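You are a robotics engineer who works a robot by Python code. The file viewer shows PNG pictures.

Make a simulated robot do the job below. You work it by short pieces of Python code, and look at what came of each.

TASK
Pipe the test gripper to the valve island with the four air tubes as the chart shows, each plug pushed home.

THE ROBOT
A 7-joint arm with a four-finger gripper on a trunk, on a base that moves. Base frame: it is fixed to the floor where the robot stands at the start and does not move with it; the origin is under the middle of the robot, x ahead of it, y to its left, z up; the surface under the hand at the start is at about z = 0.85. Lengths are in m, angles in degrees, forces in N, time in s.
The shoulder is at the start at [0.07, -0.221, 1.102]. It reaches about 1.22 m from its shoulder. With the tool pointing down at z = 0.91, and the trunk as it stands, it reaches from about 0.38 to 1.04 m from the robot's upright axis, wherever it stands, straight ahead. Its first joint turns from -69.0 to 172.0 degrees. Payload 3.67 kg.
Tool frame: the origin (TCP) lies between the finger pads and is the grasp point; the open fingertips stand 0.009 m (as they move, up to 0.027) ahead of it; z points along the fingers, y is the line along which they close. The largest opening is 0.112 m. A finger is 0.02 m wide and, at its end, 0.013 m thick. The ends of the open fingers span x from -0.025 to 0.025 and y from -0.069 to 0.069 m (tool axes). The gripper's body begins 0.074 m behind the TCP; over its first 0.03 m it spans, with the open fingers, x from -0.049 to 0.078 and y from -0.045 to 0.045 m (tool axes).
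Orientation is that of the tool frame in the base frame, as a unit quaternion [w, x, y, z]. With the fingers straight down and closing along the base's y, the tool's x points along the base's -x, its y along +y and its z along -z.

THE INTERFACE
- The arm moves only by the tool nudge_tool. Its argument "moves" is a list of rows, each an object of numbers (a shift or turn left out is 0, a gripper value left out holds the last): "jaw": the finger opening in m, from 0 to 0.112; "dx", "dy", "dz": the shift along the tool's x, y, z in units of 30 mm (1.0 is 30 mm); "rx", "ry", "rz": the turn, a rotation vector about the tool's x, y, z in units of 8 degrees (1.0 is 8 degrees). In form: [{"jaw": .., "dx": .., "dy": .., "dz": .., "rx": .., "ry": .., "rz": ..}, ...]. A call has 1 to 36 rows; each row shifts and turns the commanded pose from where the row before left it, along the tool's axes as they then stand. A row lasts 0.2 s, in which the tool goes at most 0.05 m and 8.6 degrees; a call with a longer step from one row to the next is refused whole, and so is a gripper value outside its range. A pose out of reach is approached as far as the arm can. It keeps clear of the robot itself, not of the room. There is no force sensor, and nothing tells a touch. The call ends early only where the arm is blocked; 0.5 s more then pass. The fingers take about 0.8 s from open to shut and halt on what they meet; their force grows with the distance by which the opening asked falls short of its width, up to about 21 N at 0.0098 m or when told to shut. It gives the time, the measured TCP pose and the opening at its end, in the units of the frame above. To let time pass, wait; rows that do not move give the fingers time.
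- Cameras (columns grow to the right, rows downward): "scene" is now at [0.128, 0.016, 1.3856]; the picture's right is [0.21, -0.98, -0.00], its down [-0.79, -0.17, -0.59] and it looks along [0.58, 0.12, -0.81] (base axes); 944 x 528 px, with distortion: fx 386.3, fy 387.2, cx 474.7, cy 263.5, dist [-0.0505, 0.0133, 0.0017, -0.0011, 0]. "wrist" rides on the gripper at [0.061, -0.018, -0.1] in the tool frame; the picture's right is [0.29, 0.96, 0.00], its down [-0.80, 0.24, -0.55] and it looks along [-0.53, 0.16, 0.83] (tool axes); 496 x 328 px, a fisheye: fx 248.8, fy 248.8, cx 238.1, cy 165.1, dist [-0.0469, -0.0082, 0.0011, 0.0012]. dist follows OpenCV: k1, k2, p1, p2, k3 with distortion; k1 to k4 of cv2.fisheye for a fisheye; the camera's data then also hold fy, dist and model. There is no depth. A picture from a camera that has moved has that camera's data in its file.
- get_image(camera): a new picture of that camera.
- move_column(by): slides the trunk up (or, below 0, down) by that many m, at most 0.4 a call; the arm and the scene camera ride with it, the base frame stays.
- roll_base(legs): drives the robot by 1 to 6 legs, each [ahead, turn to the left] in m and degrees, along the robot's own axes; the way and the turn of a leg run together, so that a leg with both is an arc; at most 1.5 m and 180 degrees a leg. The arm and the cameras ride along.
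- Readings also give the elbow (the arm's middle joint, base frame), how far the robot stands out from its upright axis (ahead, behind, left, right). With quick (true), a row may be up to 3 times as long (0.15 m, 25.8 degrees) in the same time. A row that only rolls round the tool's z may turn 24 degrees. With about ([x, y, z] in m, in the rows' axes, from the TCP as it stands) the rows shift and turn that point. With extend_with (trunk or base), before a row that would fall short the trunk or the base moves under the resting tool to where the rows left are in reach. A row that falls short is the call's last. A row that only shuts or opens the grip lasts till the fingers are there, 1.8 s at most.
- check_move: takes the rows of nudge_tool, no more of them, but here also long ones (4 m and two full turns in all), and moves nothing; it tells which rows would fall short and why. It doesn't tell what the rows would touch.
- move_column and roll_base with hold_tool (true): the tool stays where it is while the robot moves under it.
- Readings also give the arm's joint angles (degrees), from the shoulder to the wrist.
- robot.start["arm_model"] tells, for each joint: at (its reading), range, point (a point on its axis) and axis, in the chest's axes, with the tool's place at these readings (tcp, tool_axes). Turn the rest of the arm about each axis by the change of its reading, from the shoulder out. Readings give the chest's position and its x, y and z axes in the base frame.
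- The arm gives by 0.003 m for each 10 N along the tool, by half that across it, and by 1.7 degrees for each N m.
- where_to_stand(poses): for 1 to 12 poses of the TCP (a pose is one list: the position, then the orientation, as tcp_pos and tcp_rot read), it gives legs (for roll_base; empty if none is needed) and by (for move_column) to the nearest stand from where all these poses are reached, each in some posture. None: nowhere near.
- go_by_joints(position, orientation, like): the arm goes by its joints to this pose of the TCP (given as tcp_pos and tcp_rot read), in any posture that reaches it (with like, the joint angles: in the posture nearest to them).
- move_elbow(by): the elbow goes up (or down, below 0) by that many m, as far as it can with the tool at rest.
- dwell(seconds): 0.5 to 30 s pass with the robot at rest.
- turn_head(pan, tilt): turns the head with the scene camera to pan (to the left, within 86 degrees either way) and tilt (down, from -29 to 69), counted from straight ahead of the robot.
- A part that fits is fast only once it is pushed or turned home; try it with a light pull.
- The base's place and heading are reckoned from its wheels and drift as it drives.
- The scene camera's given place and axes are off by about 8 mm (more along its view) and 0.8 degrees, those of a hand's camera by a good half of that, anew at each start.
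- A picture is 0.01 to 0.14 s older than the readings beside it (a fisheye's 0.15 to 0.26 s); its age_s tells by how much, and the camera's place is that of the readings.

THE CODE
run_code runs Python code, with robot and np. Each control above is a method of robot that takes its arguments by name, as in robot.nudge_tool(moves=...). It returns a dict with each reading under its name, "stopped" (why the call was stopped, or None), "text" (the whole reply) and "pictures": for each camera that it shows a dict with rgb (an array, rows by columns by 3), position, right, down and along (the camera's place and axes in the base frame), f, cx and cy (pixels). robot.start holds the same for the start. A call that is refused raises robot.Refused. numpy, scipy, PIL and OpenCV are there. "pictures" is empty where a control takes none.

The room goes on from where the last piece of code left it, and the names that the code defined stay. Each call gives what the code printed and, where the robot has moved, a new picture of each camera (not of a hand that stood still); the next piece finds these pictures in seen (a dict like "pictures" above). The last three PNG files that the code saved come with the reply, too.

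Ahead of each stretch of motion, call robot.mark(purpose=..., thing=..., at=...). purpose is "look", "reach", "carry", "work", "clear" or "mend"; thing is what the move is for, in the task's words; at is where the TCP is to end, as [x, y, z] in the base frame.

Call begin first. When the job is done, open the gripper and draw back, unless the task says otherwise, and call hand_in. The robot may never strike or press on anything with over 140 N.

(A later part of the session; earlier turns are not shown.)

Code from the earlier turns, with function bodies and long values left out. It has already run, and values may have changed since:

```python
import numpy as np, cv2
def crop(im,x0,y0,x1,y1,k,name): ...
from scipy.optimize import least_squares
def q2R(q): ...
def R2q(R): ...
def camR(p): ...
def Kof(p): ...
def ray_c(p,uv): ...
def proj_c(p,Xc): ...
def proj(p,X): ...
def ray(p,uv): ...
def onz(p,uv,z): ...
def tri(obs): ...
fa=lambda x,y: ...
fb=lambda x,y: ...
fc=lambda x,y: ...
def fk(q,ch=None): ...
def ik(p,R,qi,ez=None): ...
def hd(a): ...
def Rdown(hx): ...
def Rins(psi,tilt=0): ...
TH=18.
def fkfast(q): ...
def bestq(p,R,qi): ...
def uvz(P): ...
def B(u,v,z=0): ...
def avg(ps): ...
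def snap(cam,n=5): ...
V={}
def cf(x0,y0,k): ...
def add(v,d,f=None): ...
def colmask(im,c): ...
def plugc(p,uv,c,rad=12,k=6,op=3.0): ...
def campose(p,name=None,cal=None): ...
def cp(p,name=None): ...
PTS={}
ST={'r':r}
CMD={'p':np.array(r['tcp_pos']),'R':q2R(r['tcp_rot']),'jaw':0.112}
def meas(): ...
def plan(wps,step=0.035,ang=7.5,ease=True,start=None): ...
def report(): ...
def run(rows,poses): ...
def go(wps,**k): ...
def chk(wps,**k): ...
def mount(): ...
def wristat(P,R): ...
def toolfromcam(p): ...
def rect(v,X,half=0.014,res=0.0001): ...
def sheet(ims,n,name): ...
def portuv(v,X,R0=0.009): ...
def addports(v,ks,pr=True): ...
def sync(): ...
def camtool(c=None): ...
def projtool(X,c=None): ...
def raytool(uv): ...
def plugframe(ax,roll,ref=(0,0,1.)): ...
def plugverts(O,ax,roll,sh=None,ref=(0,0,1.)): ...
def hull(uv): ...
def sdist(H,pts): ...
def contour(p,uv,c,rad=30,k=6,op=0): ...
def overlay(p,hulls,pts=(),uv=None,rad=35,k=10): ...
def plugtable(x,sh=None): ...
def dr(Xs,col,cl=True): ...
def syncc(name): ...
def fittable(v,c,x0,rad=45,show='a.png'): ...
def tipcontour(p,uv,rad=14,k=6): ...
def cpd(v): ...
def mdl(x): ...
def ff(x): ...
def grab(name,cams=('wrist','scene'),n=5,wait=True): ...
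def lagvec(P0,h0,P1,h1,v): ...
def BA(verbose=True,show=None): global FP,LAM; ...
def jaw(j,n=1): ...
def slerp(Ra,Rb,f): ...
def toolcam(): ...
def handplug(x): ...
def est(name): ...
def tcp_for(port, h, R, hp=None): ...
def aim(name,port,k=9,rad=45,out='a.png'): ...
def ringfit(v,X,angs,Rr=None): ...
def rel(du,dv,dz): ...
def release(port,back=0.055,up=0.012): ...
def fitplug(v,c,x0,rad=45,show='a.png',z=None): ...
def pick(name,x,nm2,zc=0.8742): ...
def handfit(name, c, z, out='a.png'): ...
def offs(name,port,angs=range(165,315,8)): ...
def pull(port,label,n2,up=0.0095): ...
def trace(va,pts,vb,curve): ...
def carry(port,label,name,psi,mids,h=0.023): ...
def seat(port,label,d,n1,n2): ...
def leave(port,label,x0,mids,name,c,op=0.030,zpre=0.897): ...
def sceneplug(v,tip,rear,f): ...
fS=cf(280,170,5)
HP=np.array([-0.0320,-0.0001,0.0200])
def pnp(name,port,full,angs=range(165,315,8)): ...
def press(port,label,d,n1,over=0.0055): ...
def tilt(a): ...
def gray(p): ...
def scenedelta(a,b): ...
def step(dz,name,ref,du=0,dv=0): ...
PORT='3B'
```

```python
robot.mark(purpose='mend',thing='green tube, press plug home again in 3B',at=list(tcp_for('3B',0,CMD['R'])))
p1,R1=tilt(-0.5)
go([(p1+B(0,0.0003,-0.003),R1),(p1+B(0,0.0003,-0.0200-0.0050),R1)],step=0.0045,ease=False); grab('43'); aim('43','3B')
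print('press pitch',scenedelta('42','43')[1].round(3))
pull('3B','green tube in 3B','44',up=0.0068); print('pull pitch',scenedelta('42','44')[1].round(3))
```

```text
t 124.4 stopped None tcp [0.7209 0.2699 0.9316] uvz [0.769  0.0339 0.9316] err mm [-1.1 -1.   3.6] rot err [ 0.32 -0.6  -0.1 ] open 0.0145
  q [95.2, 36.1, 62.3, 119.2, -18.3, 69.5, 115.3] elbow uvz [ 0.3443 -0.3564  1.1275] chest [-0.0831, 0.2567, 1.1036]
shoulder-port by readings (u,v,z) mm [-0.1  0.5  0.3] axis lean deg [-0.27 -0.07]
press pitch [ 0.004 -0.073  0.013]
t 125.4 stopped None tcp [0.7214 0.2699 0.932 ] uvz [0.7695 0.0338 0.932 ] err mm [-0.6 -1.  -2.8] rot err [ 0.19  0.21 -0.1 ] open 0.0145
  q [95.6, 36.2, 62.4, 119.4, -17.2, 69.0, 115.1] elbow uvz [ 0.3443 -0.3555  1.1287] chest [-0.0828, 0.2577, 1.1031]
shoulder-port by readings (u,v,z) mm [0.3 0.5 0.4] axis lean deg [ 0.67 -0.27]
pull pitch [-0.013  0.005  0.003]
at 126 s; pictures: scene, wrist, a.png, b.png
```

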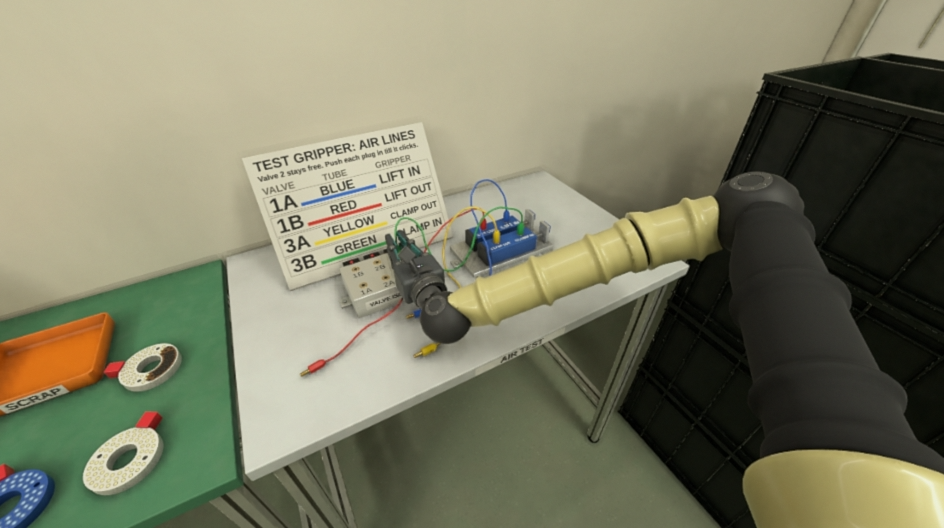

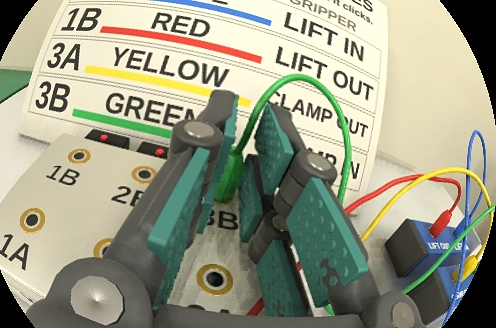

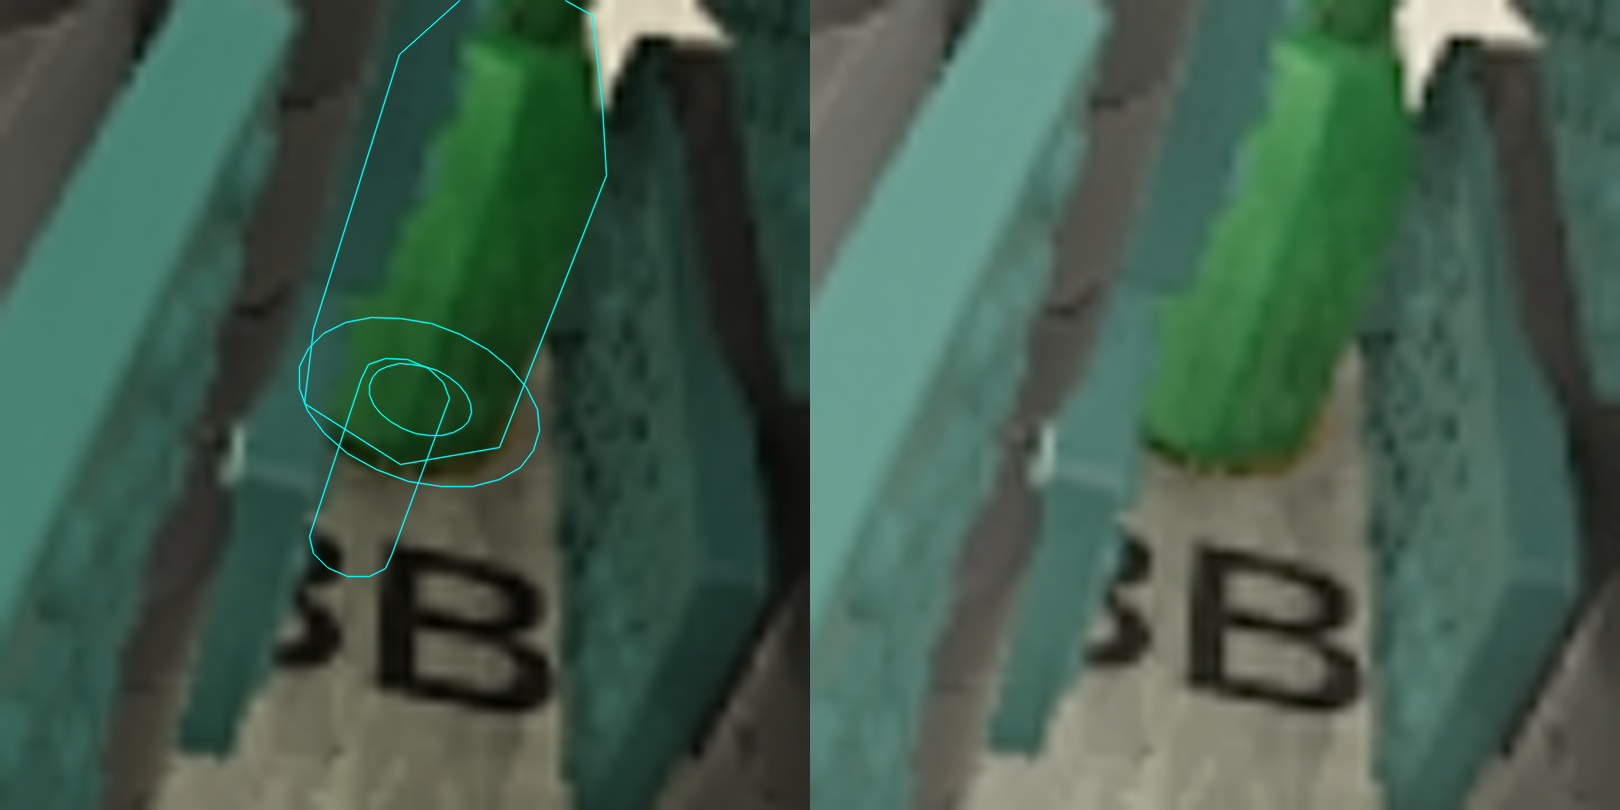

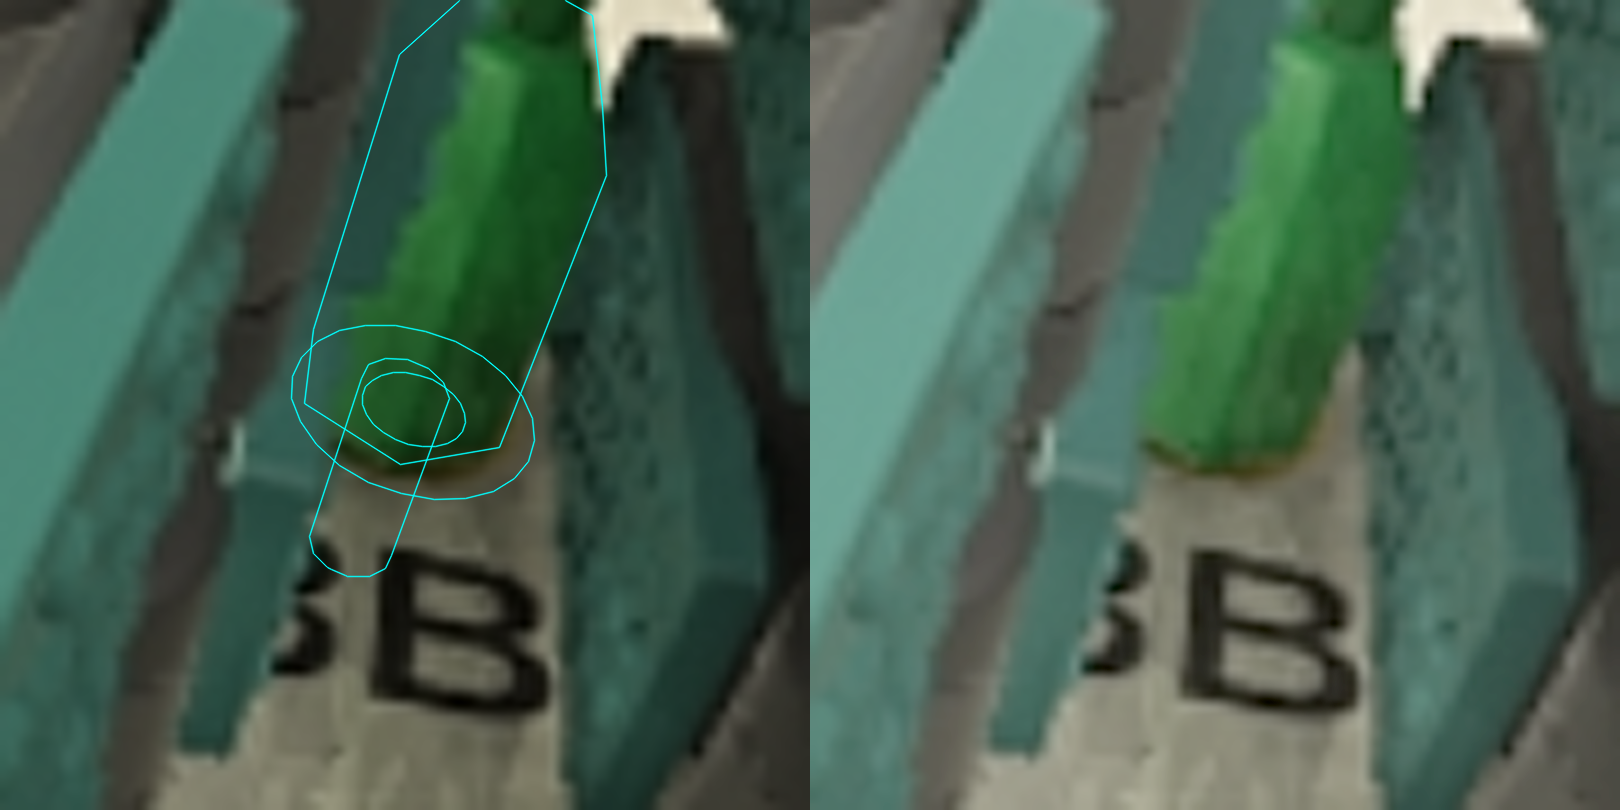

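```python
pull('3B','green tube in 3B','45',up=0.002); print('pull pitch',scenedelta('42','45')[1].round(3))
crop(V['S45']['rgb'],280,170,540,400,5,'c.png')
```

```text
t 126.3 stopped None tcp [0.7207 0.2701 0.9325] uvz [0.7689 0.0342 0.9325] err mm [-1.3 -0.8 -4.3] rot err [-0.    0.42 -0.09] open 0.0145
  q [95.7, 36.2, 62.4, 119.5, -16.7, 69.0, 114.8] elbow uvz [ 0.346  -0.3573  1.1327] chest [-0.0824, 0.2576, 1.1033]
shoulder-port by readings (u,v,z) mm [-0.1  0.5  1.1] axis lean deg [ 1.05 -0.19]
pull pitch [-0.002  0.059 -0.002]
at 127 s; pictures: scene, wrist, b.png, c.png
```

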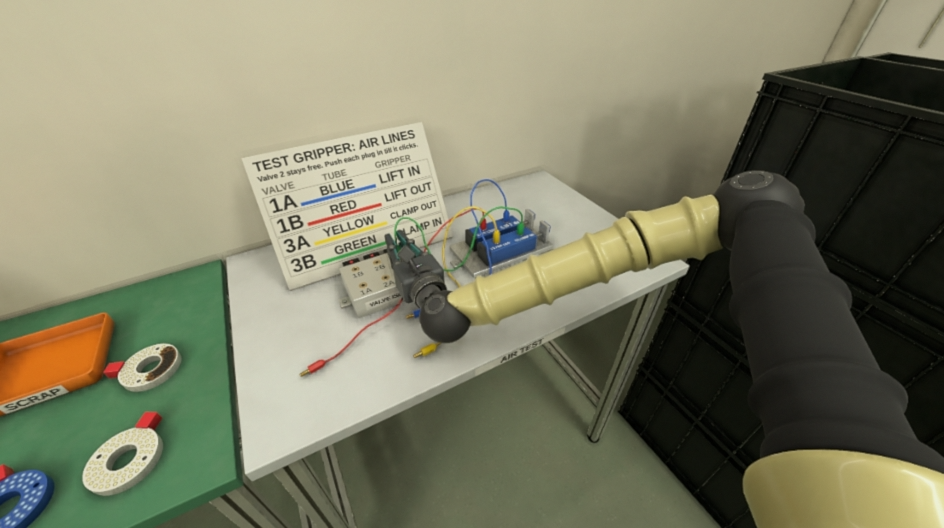

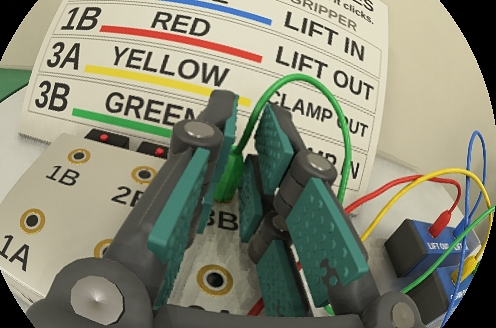

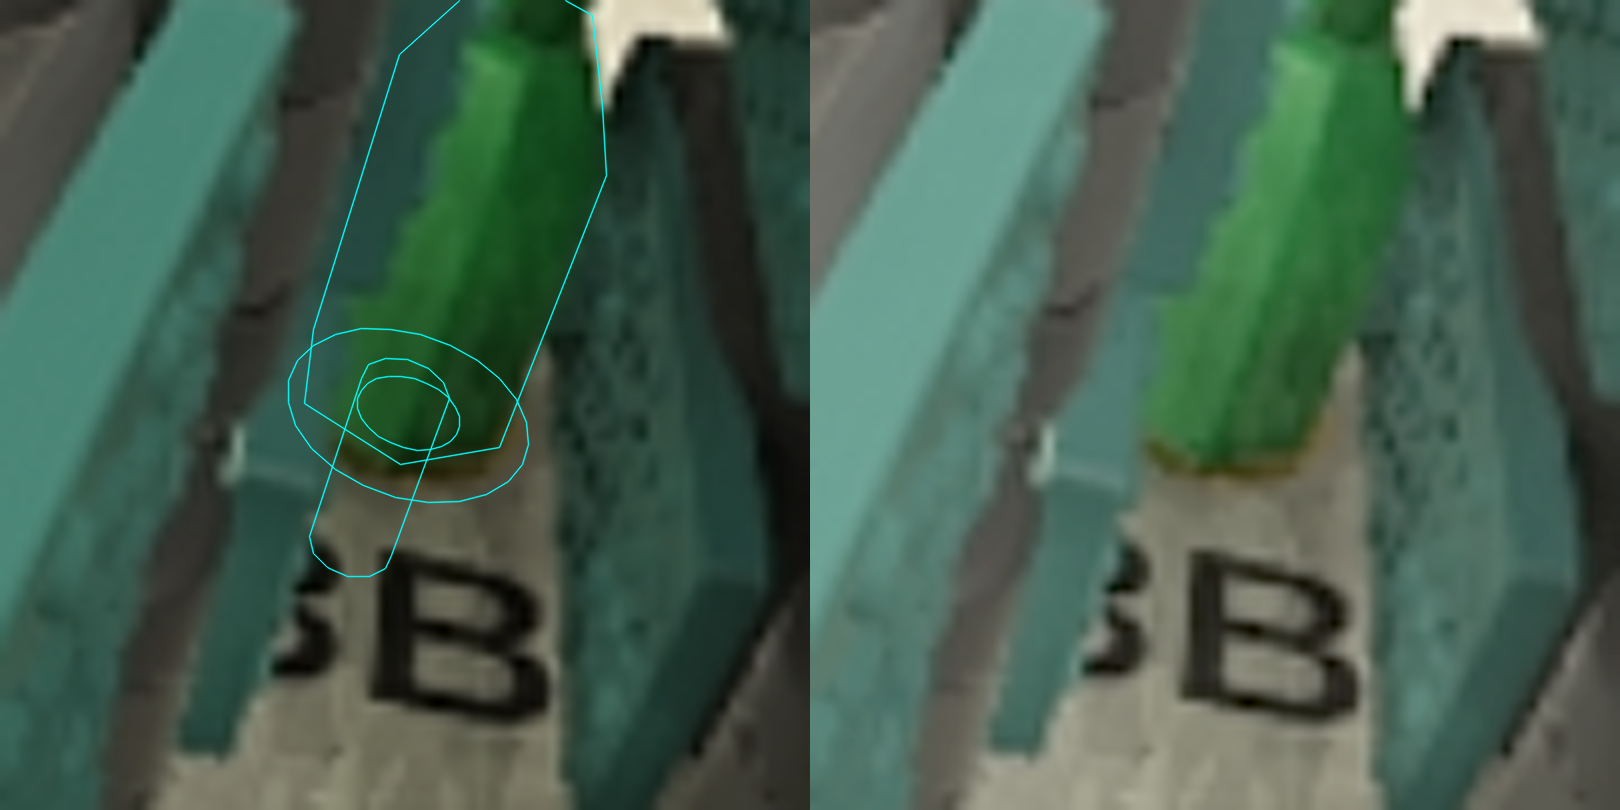

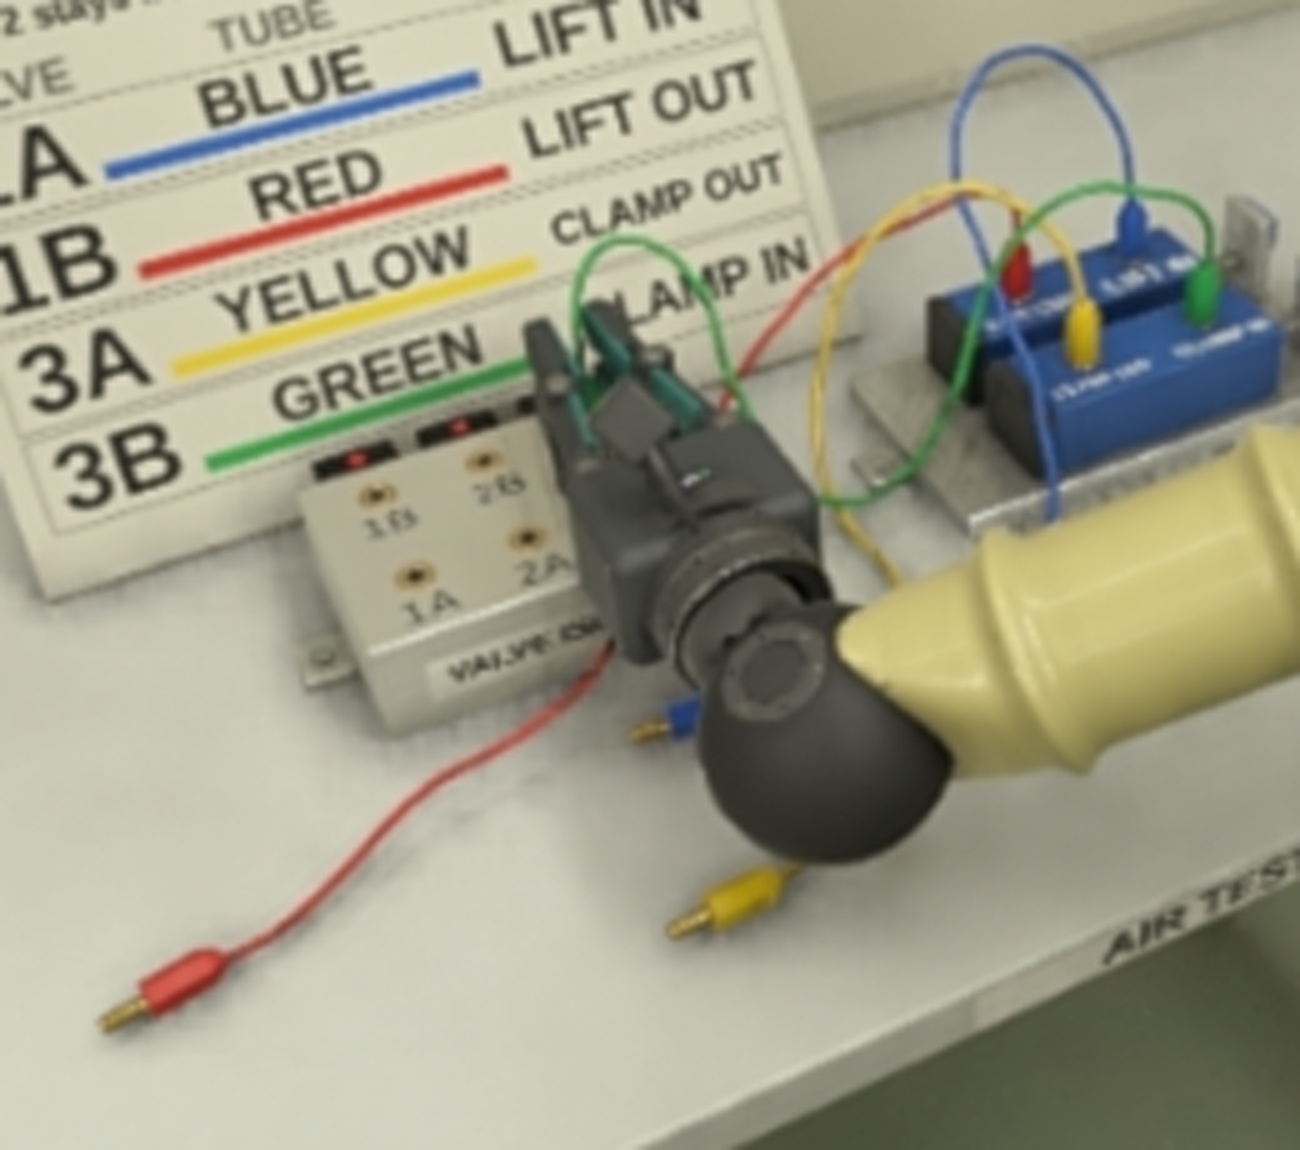

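```python
xyL=sceneplug('S45',(668,933),(790,872),fS)
x=leave('3B','yellow tube, left plug',xyL,[(0.665,0.04,0.975,0.25),(0.585,0.048,0.965,0.8)],'46','y',op=0.030)
```

```text
len 0.049 shoulder uv [0.5596 0.0777] heading 112.3
24 every row is in reach
t 128.6 stopped None tcp [0.679  0.2563 0.9432] uvz [0.725  0.0339 0.9432] err mm [-0.2 -0.7 -0.6] rot err [-0.14  0.23  0.07] open 0.0295
  q [96.5, 38.7, 61.9, 125.7, -17.1, 72.4, 113.2] elbow uvz [ 0.3249 -0.3724  1.1358] chest [-0.082, 0.257, 1.1041]
t 132.7 stopped None tcp [0.5185 0.2188 0.8963] uvz [0.5607 0.0479 0.8963] err mm [-1.  -0.3 -0.7] rot err [-0.19  0.13  0.14] open 0.0295
  q [89.2, 39.2, 93.4, 121.0, 91.0, 93.0, 150.9] elbow uvz [ 0.3262 -0.372   1.0945] chest [-0.0817, 0.257, 1.0988]
shoulder [0.509  0.2489] uv [0.5611 0.0795] heading 111.3 roll 30.0
at 133 s; pictures: scene, wrist, a.png
```

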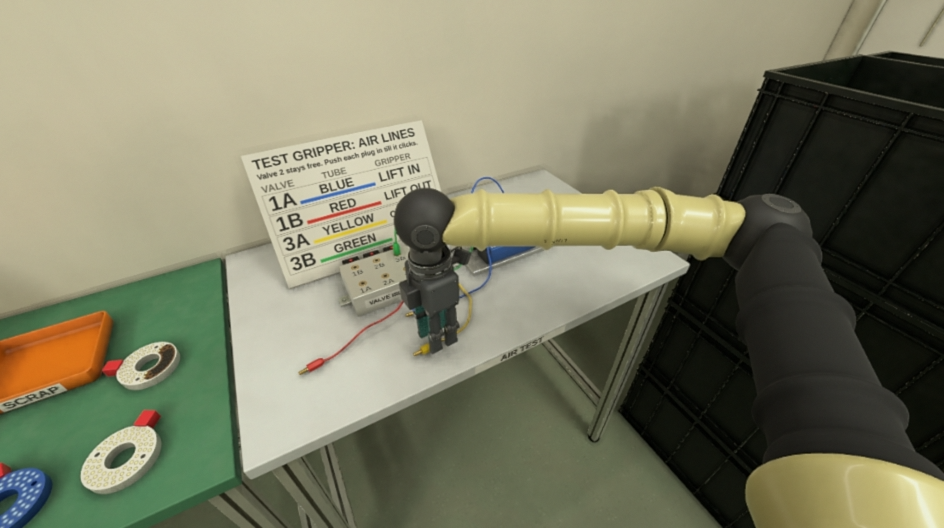

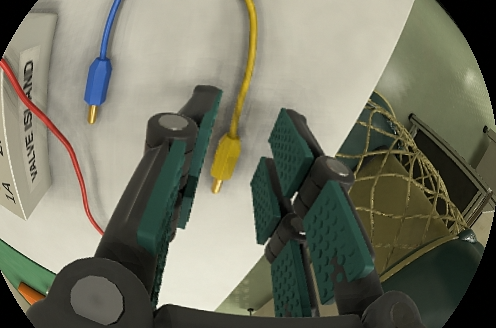

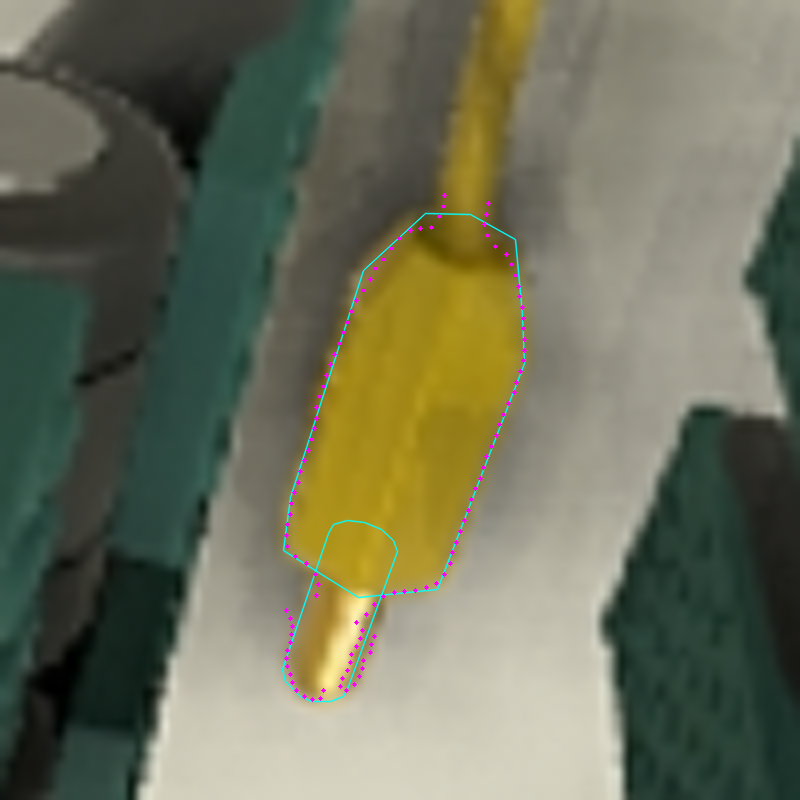

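```python
OFF=0.0295
hp=pick('46',x,'47'); HP=handfit('47','y',hp[2])
```

```text
shift mm [0.3 3.6]
t 134.3 stopped None tcp [0.5177 0.223  0.877 ] uvz [0.5613 0.0521 0.877 ] err mm [-2.1  1.5  2.8] rot err [ 0.    0.   -0.13] open 0.0295
  q [87.4, 38.9, 92.9, 121.0, 88.9, 92.1, 152.3] elbow uvz [ 0.3306 -0.3657  1.0814] chest [-0.0823, 0.2567, 1.0995]
t 135.1 stopped None tcp [0.518  0.2215 0.8774] uvz [0.5611 0.0506 0.8774] err mm [-1.8  0.   3.2] rot err [ 0.    0.   -0.03] open 0.0151
  q [87.4, 39.0, 92.8, 121.0, 88.9, 92.0, 152.2] elbow uvz [ 0.3293 -0.3703  1.0799] chest [-0.0822, 0.2567, 1.0993]
expected shoulder in tool [-0.0287 -0.0004  0.0203]
held [-0.0307 -0.0001 -0.0029  0.5714]
at 136 s; pictures: scene, wrist, a.png
```

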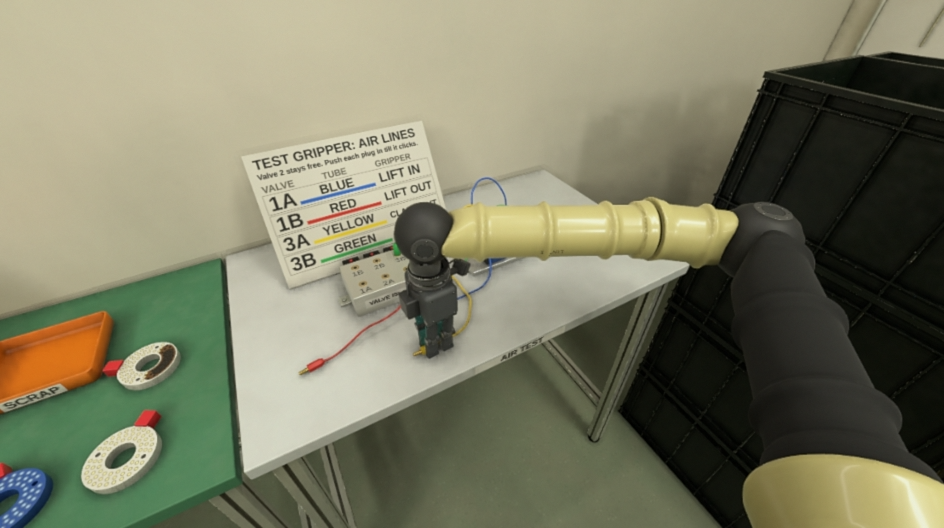

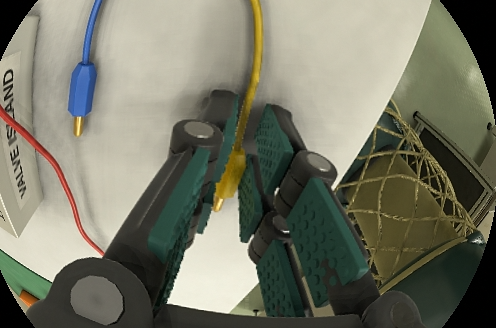

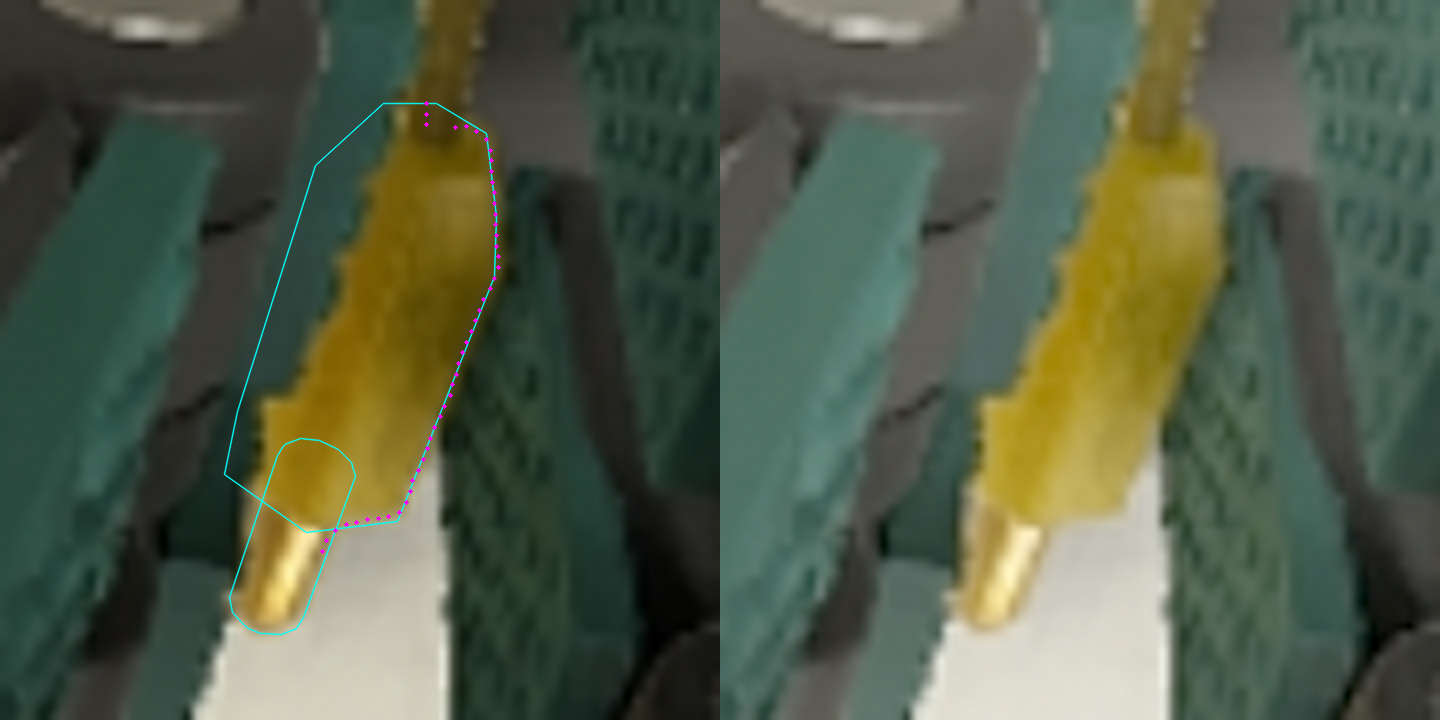

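```python
HP=np.array([-0.0303,-0.0001,0.0200]); ADJ=B(0.0005,0,0)
d=carry('3A','yellow tube, plug to 3A','48',18,[(0.60,0.045,0.995,0.45),(0.685,0.036,1.005,0.92)],h=0.024)
crop(V['S48']['rgb'],300,150,600,390,5,'b.png')
```

```text
19 every row is in reach
t 139.9 stopped None tcp [0.6678 0.2527 0.9551] uvz [0.7132 0.034  0.9551] err mm [-0.3 -0.2  1. ] rot err [0.02 0.41 0.14] open 0.0151
  q [99.6, 38.8, 59.5, 127.6, -16.5, 73.5, 114.9] elbow uvz [ 0.3205 -0.3728  1.1527] chest [-0.0826, 0.2562, 1.103]
shoulder-port by readings (u,v,z) mm [ 0.8  0.3 25. ] axis lean deg [ 0.28 -0.18]
shoulder - ring by camera [-0.5  -0.32 25.1 ] by readings [ 0.84  0.28 24.95] n 19 res 0.05
at 140 s; pictures: scene, wrist, a.png, b.png
```

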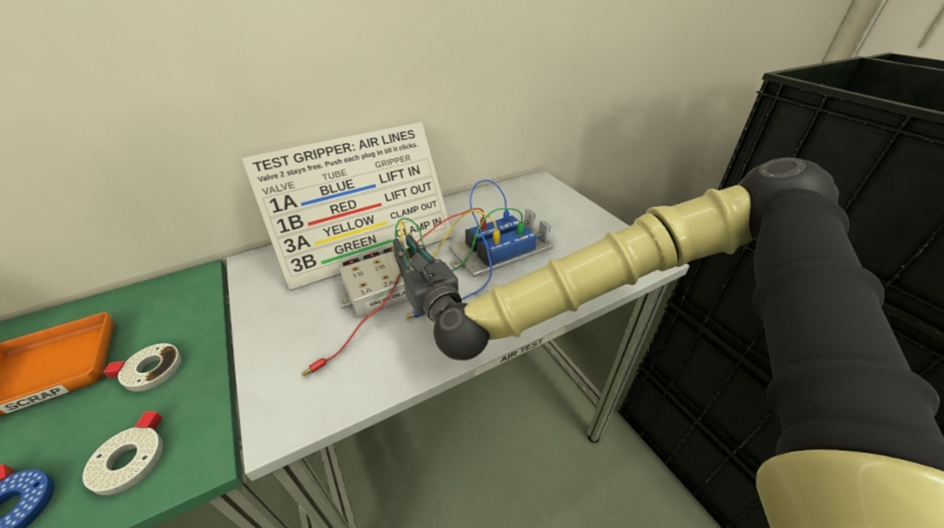

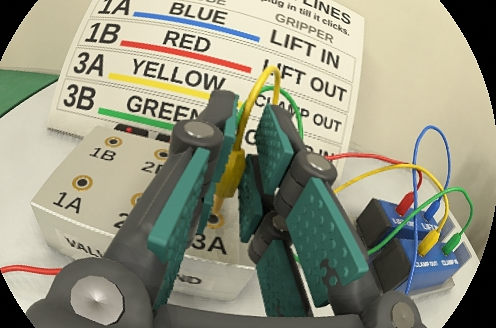

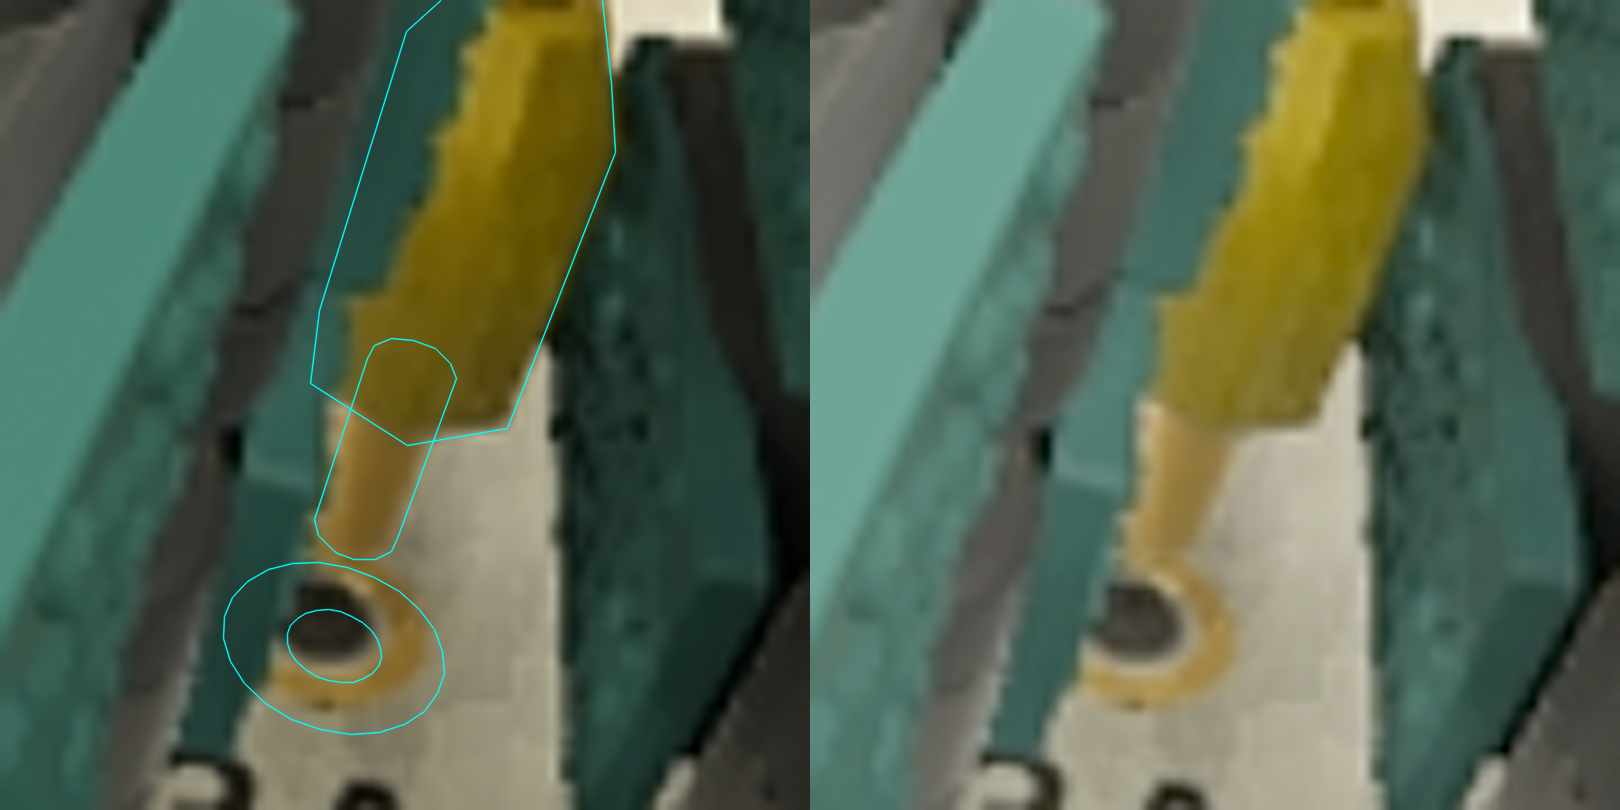

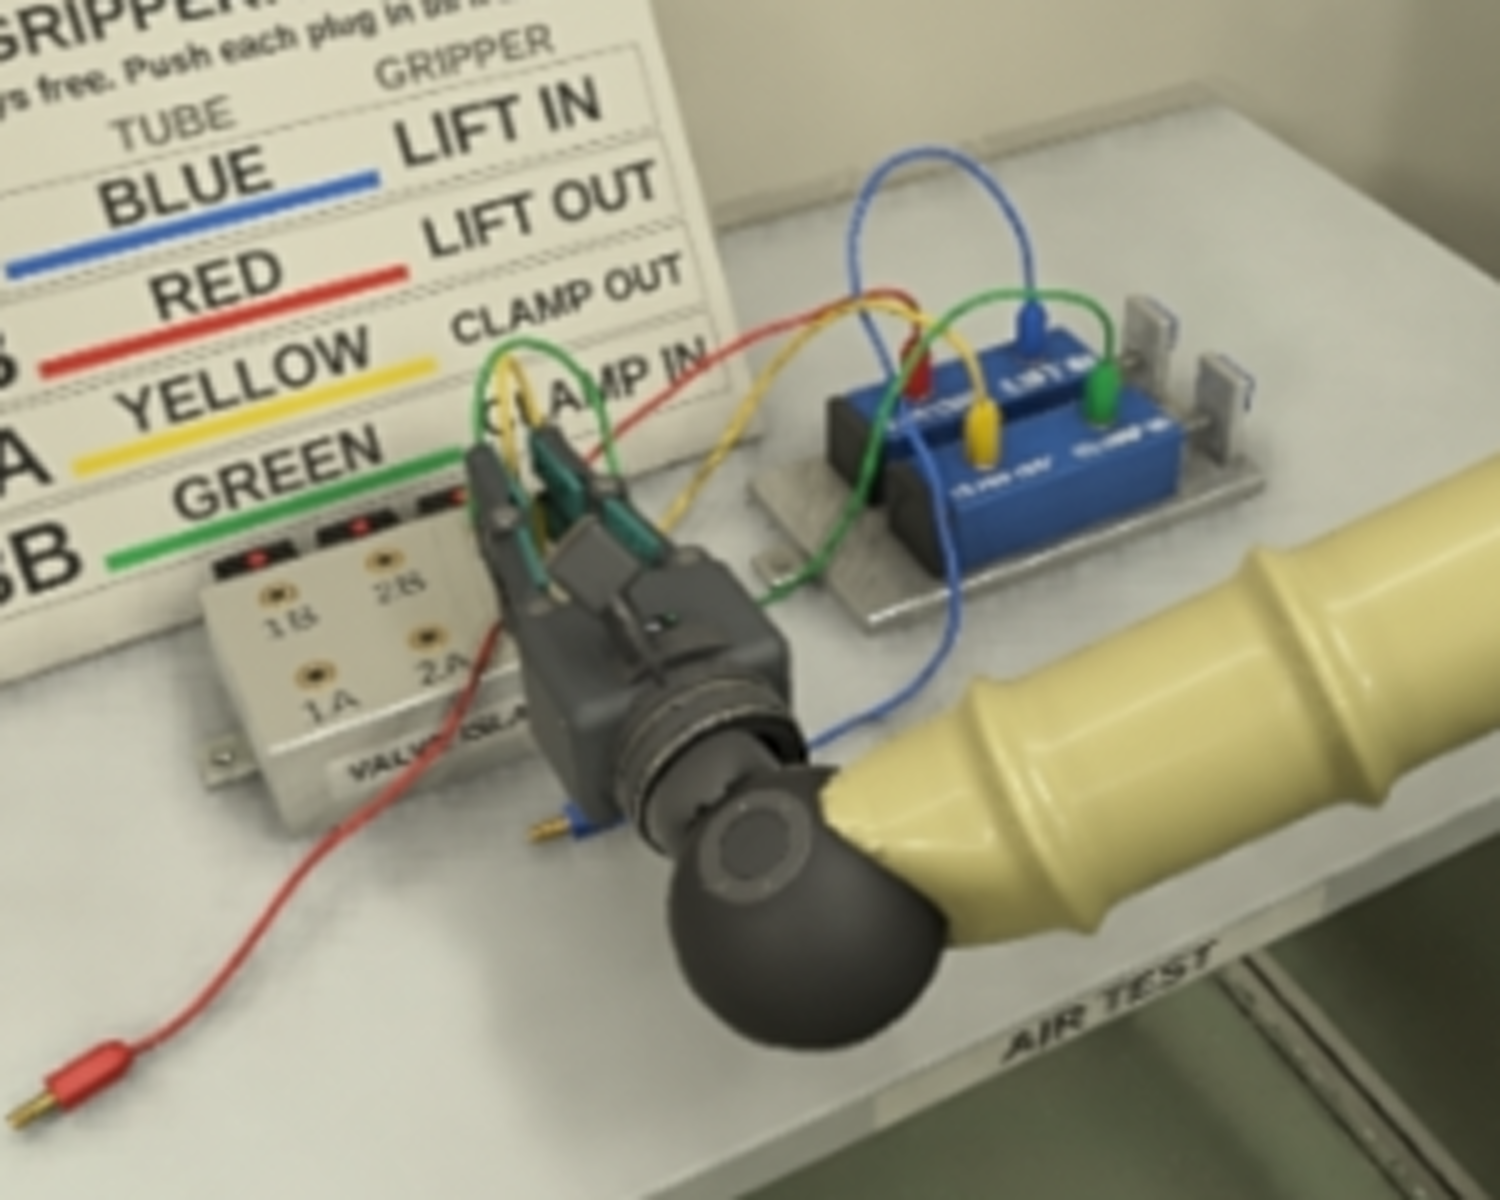

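```python
def seat(port,label,d,n0,n1,n2,over=0.005,up=0.0078):
    press(port,label,d,n1,over); P,R=est(n1); gap=(P+R@HP-PTS[port])[2]; print('press pitch',scenedelta(n0,n1)[1].round(3))
    if gap<0.0022: pull(port,label,n2,up); print('pull pitch',scenedelta(n0,n2)[1].round(3))
d=np.array([-0.0002,-0.0002,0.0245])
seat('3A','yellow tube in 3A',d,'48','49','50')
```

```text
t 142.0 stopped None tcp [0.6657 0.2514 0.9284] uvz [0.7108 0.0334 0.9284] err mm [-2.5 -1.8  3.8] rot err [ 0.12 -0.23 -0.02] open 0.0147
  q [97.0, 38.1, 58.7, 126.4, -19.8, 74.6, 116.0] elbow uvz [ 0.3297 -0.3681  1.1357] chest [-0.0829, 0.2571, 1.102]
shoulder-port by readings (u,v,z) mm [-1.1  0.1 -0.6] axis lean deg [-0.39 -0.03]
press pitch [ 0.003 -0.064  0.002]
t 143.4 stopped None tcp [0.6675 0.2534 0.9306] uvz [0.7131 0.0347 0.9306] err mm [-0.7  0.2 -1.8] rot err [-0.19  0.71  0.14] open 0.0147
  q [97.6, 38.2, 58.8, 126.7, -18.3, 74.0, 115.6] elbow uvz [ 0.3315 -0.3677  1.1383] chest [-0.0816, 0.2564, 1.1032]
shoulder-port by readings (u,v,z) mm [0.2 1.2 1.1] axis lean deg [ 0.78 -0.06]
pull pitch [0.005 0.052 0.009]
at 144 s; pictures: scene, wrist, a.png, b.png
```

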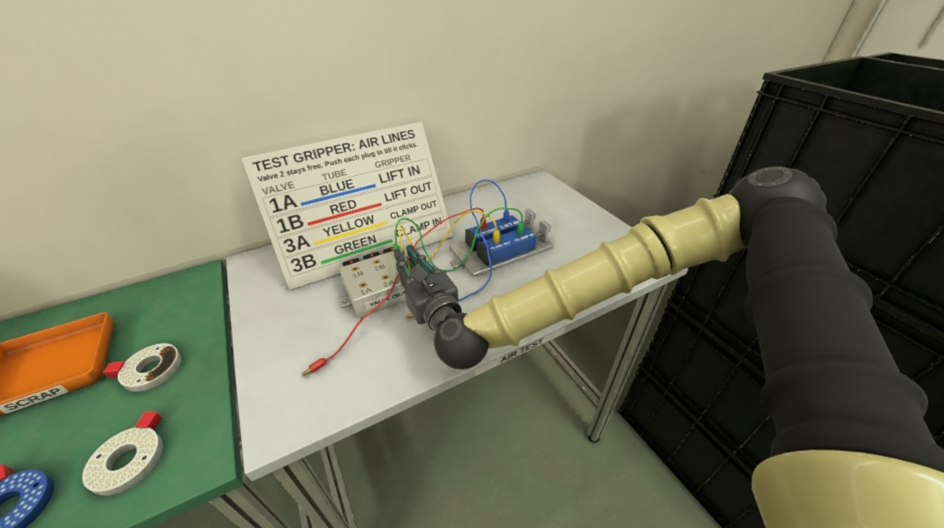

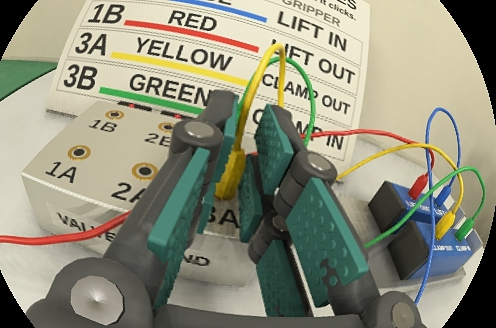

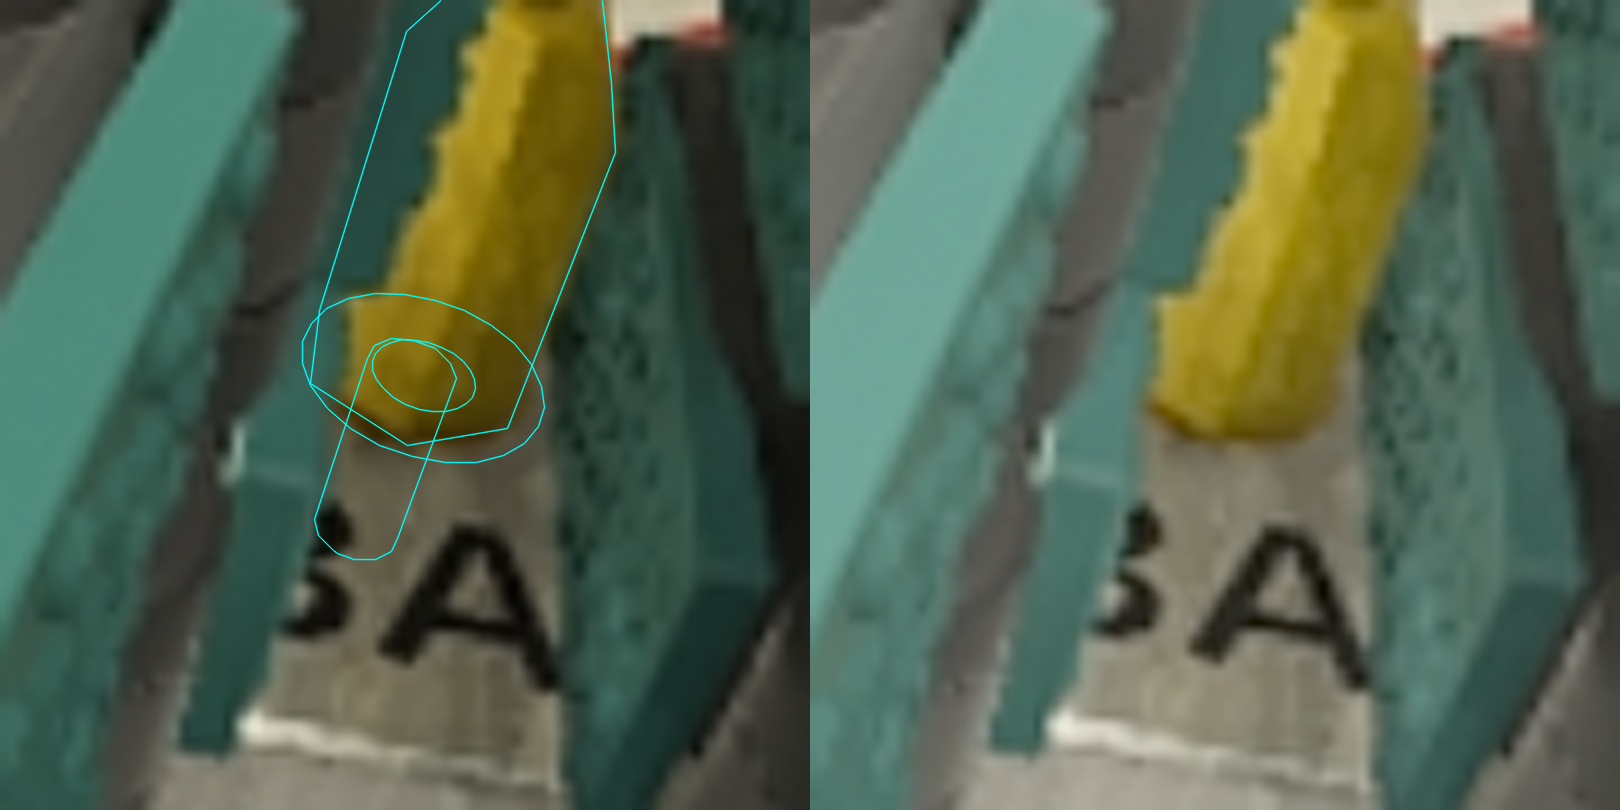

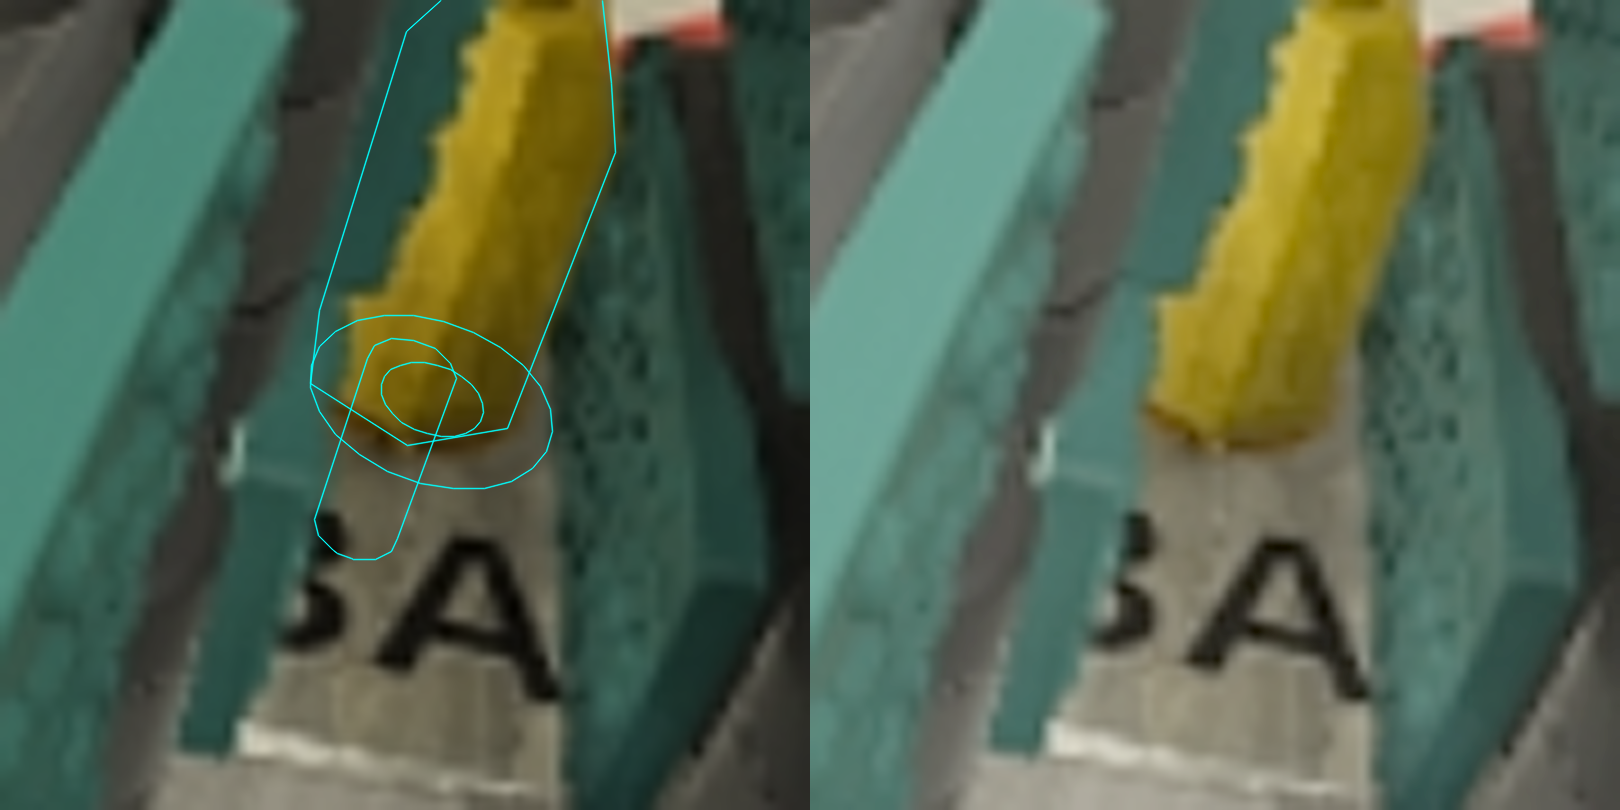

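```python
crop(V['S50']['rgb'],280,170,540,400,5,'c.png')
xrL=sceneplug('S50',(108,1029),(233,950),fS)
x=leave('3A','red tube, left plug',xrL,[(0.63,0.10,0.975,0.25),(0.62,0.205,0.965,0.8)],'51','r',op=0.030)
```

```text
len 0.0465 shoulder uv [0.6166 0.2606] heading 123.4
23 every row is in reach
t 145.6 stopped None tcp [0.6244 0.2399 0.9389] uvz [0.668  0.0352 0.9389] err mm [-1.   0.6 -0.5] rot err [-0.3   0.36  0.14] open 0.0297
  q [97.9, 40.6, 58.1, 132.6, -19.4, 77.6, 114.0] elbow uvz [ 0.3126 -0.3779  1.1418] chest [-0.0818, 0.2566, 1.1035]
t 149.5 stopped None tcp [0.5207 0.4156 0.896 ] uvz [0.6236 0.2344 0.896 ] err mm [-1.4  1.8 -1. ] rot err [-0.09  0.31  0.17] open 0.0297
  q [88.9, 16.8, 93.0, 107.6, 90.1, 93.0, 148.7] elbow uvz [ 0.4615 -0.2175  1.095 ] chest [-0.083, 0.2568, 1.1018]
shoulder [0.5088 0.4409] uv [0.6202 0.2621] heading 123.1 roll 31.0
at 150 s; pictures: scene, wrist, c.png, a.png
```

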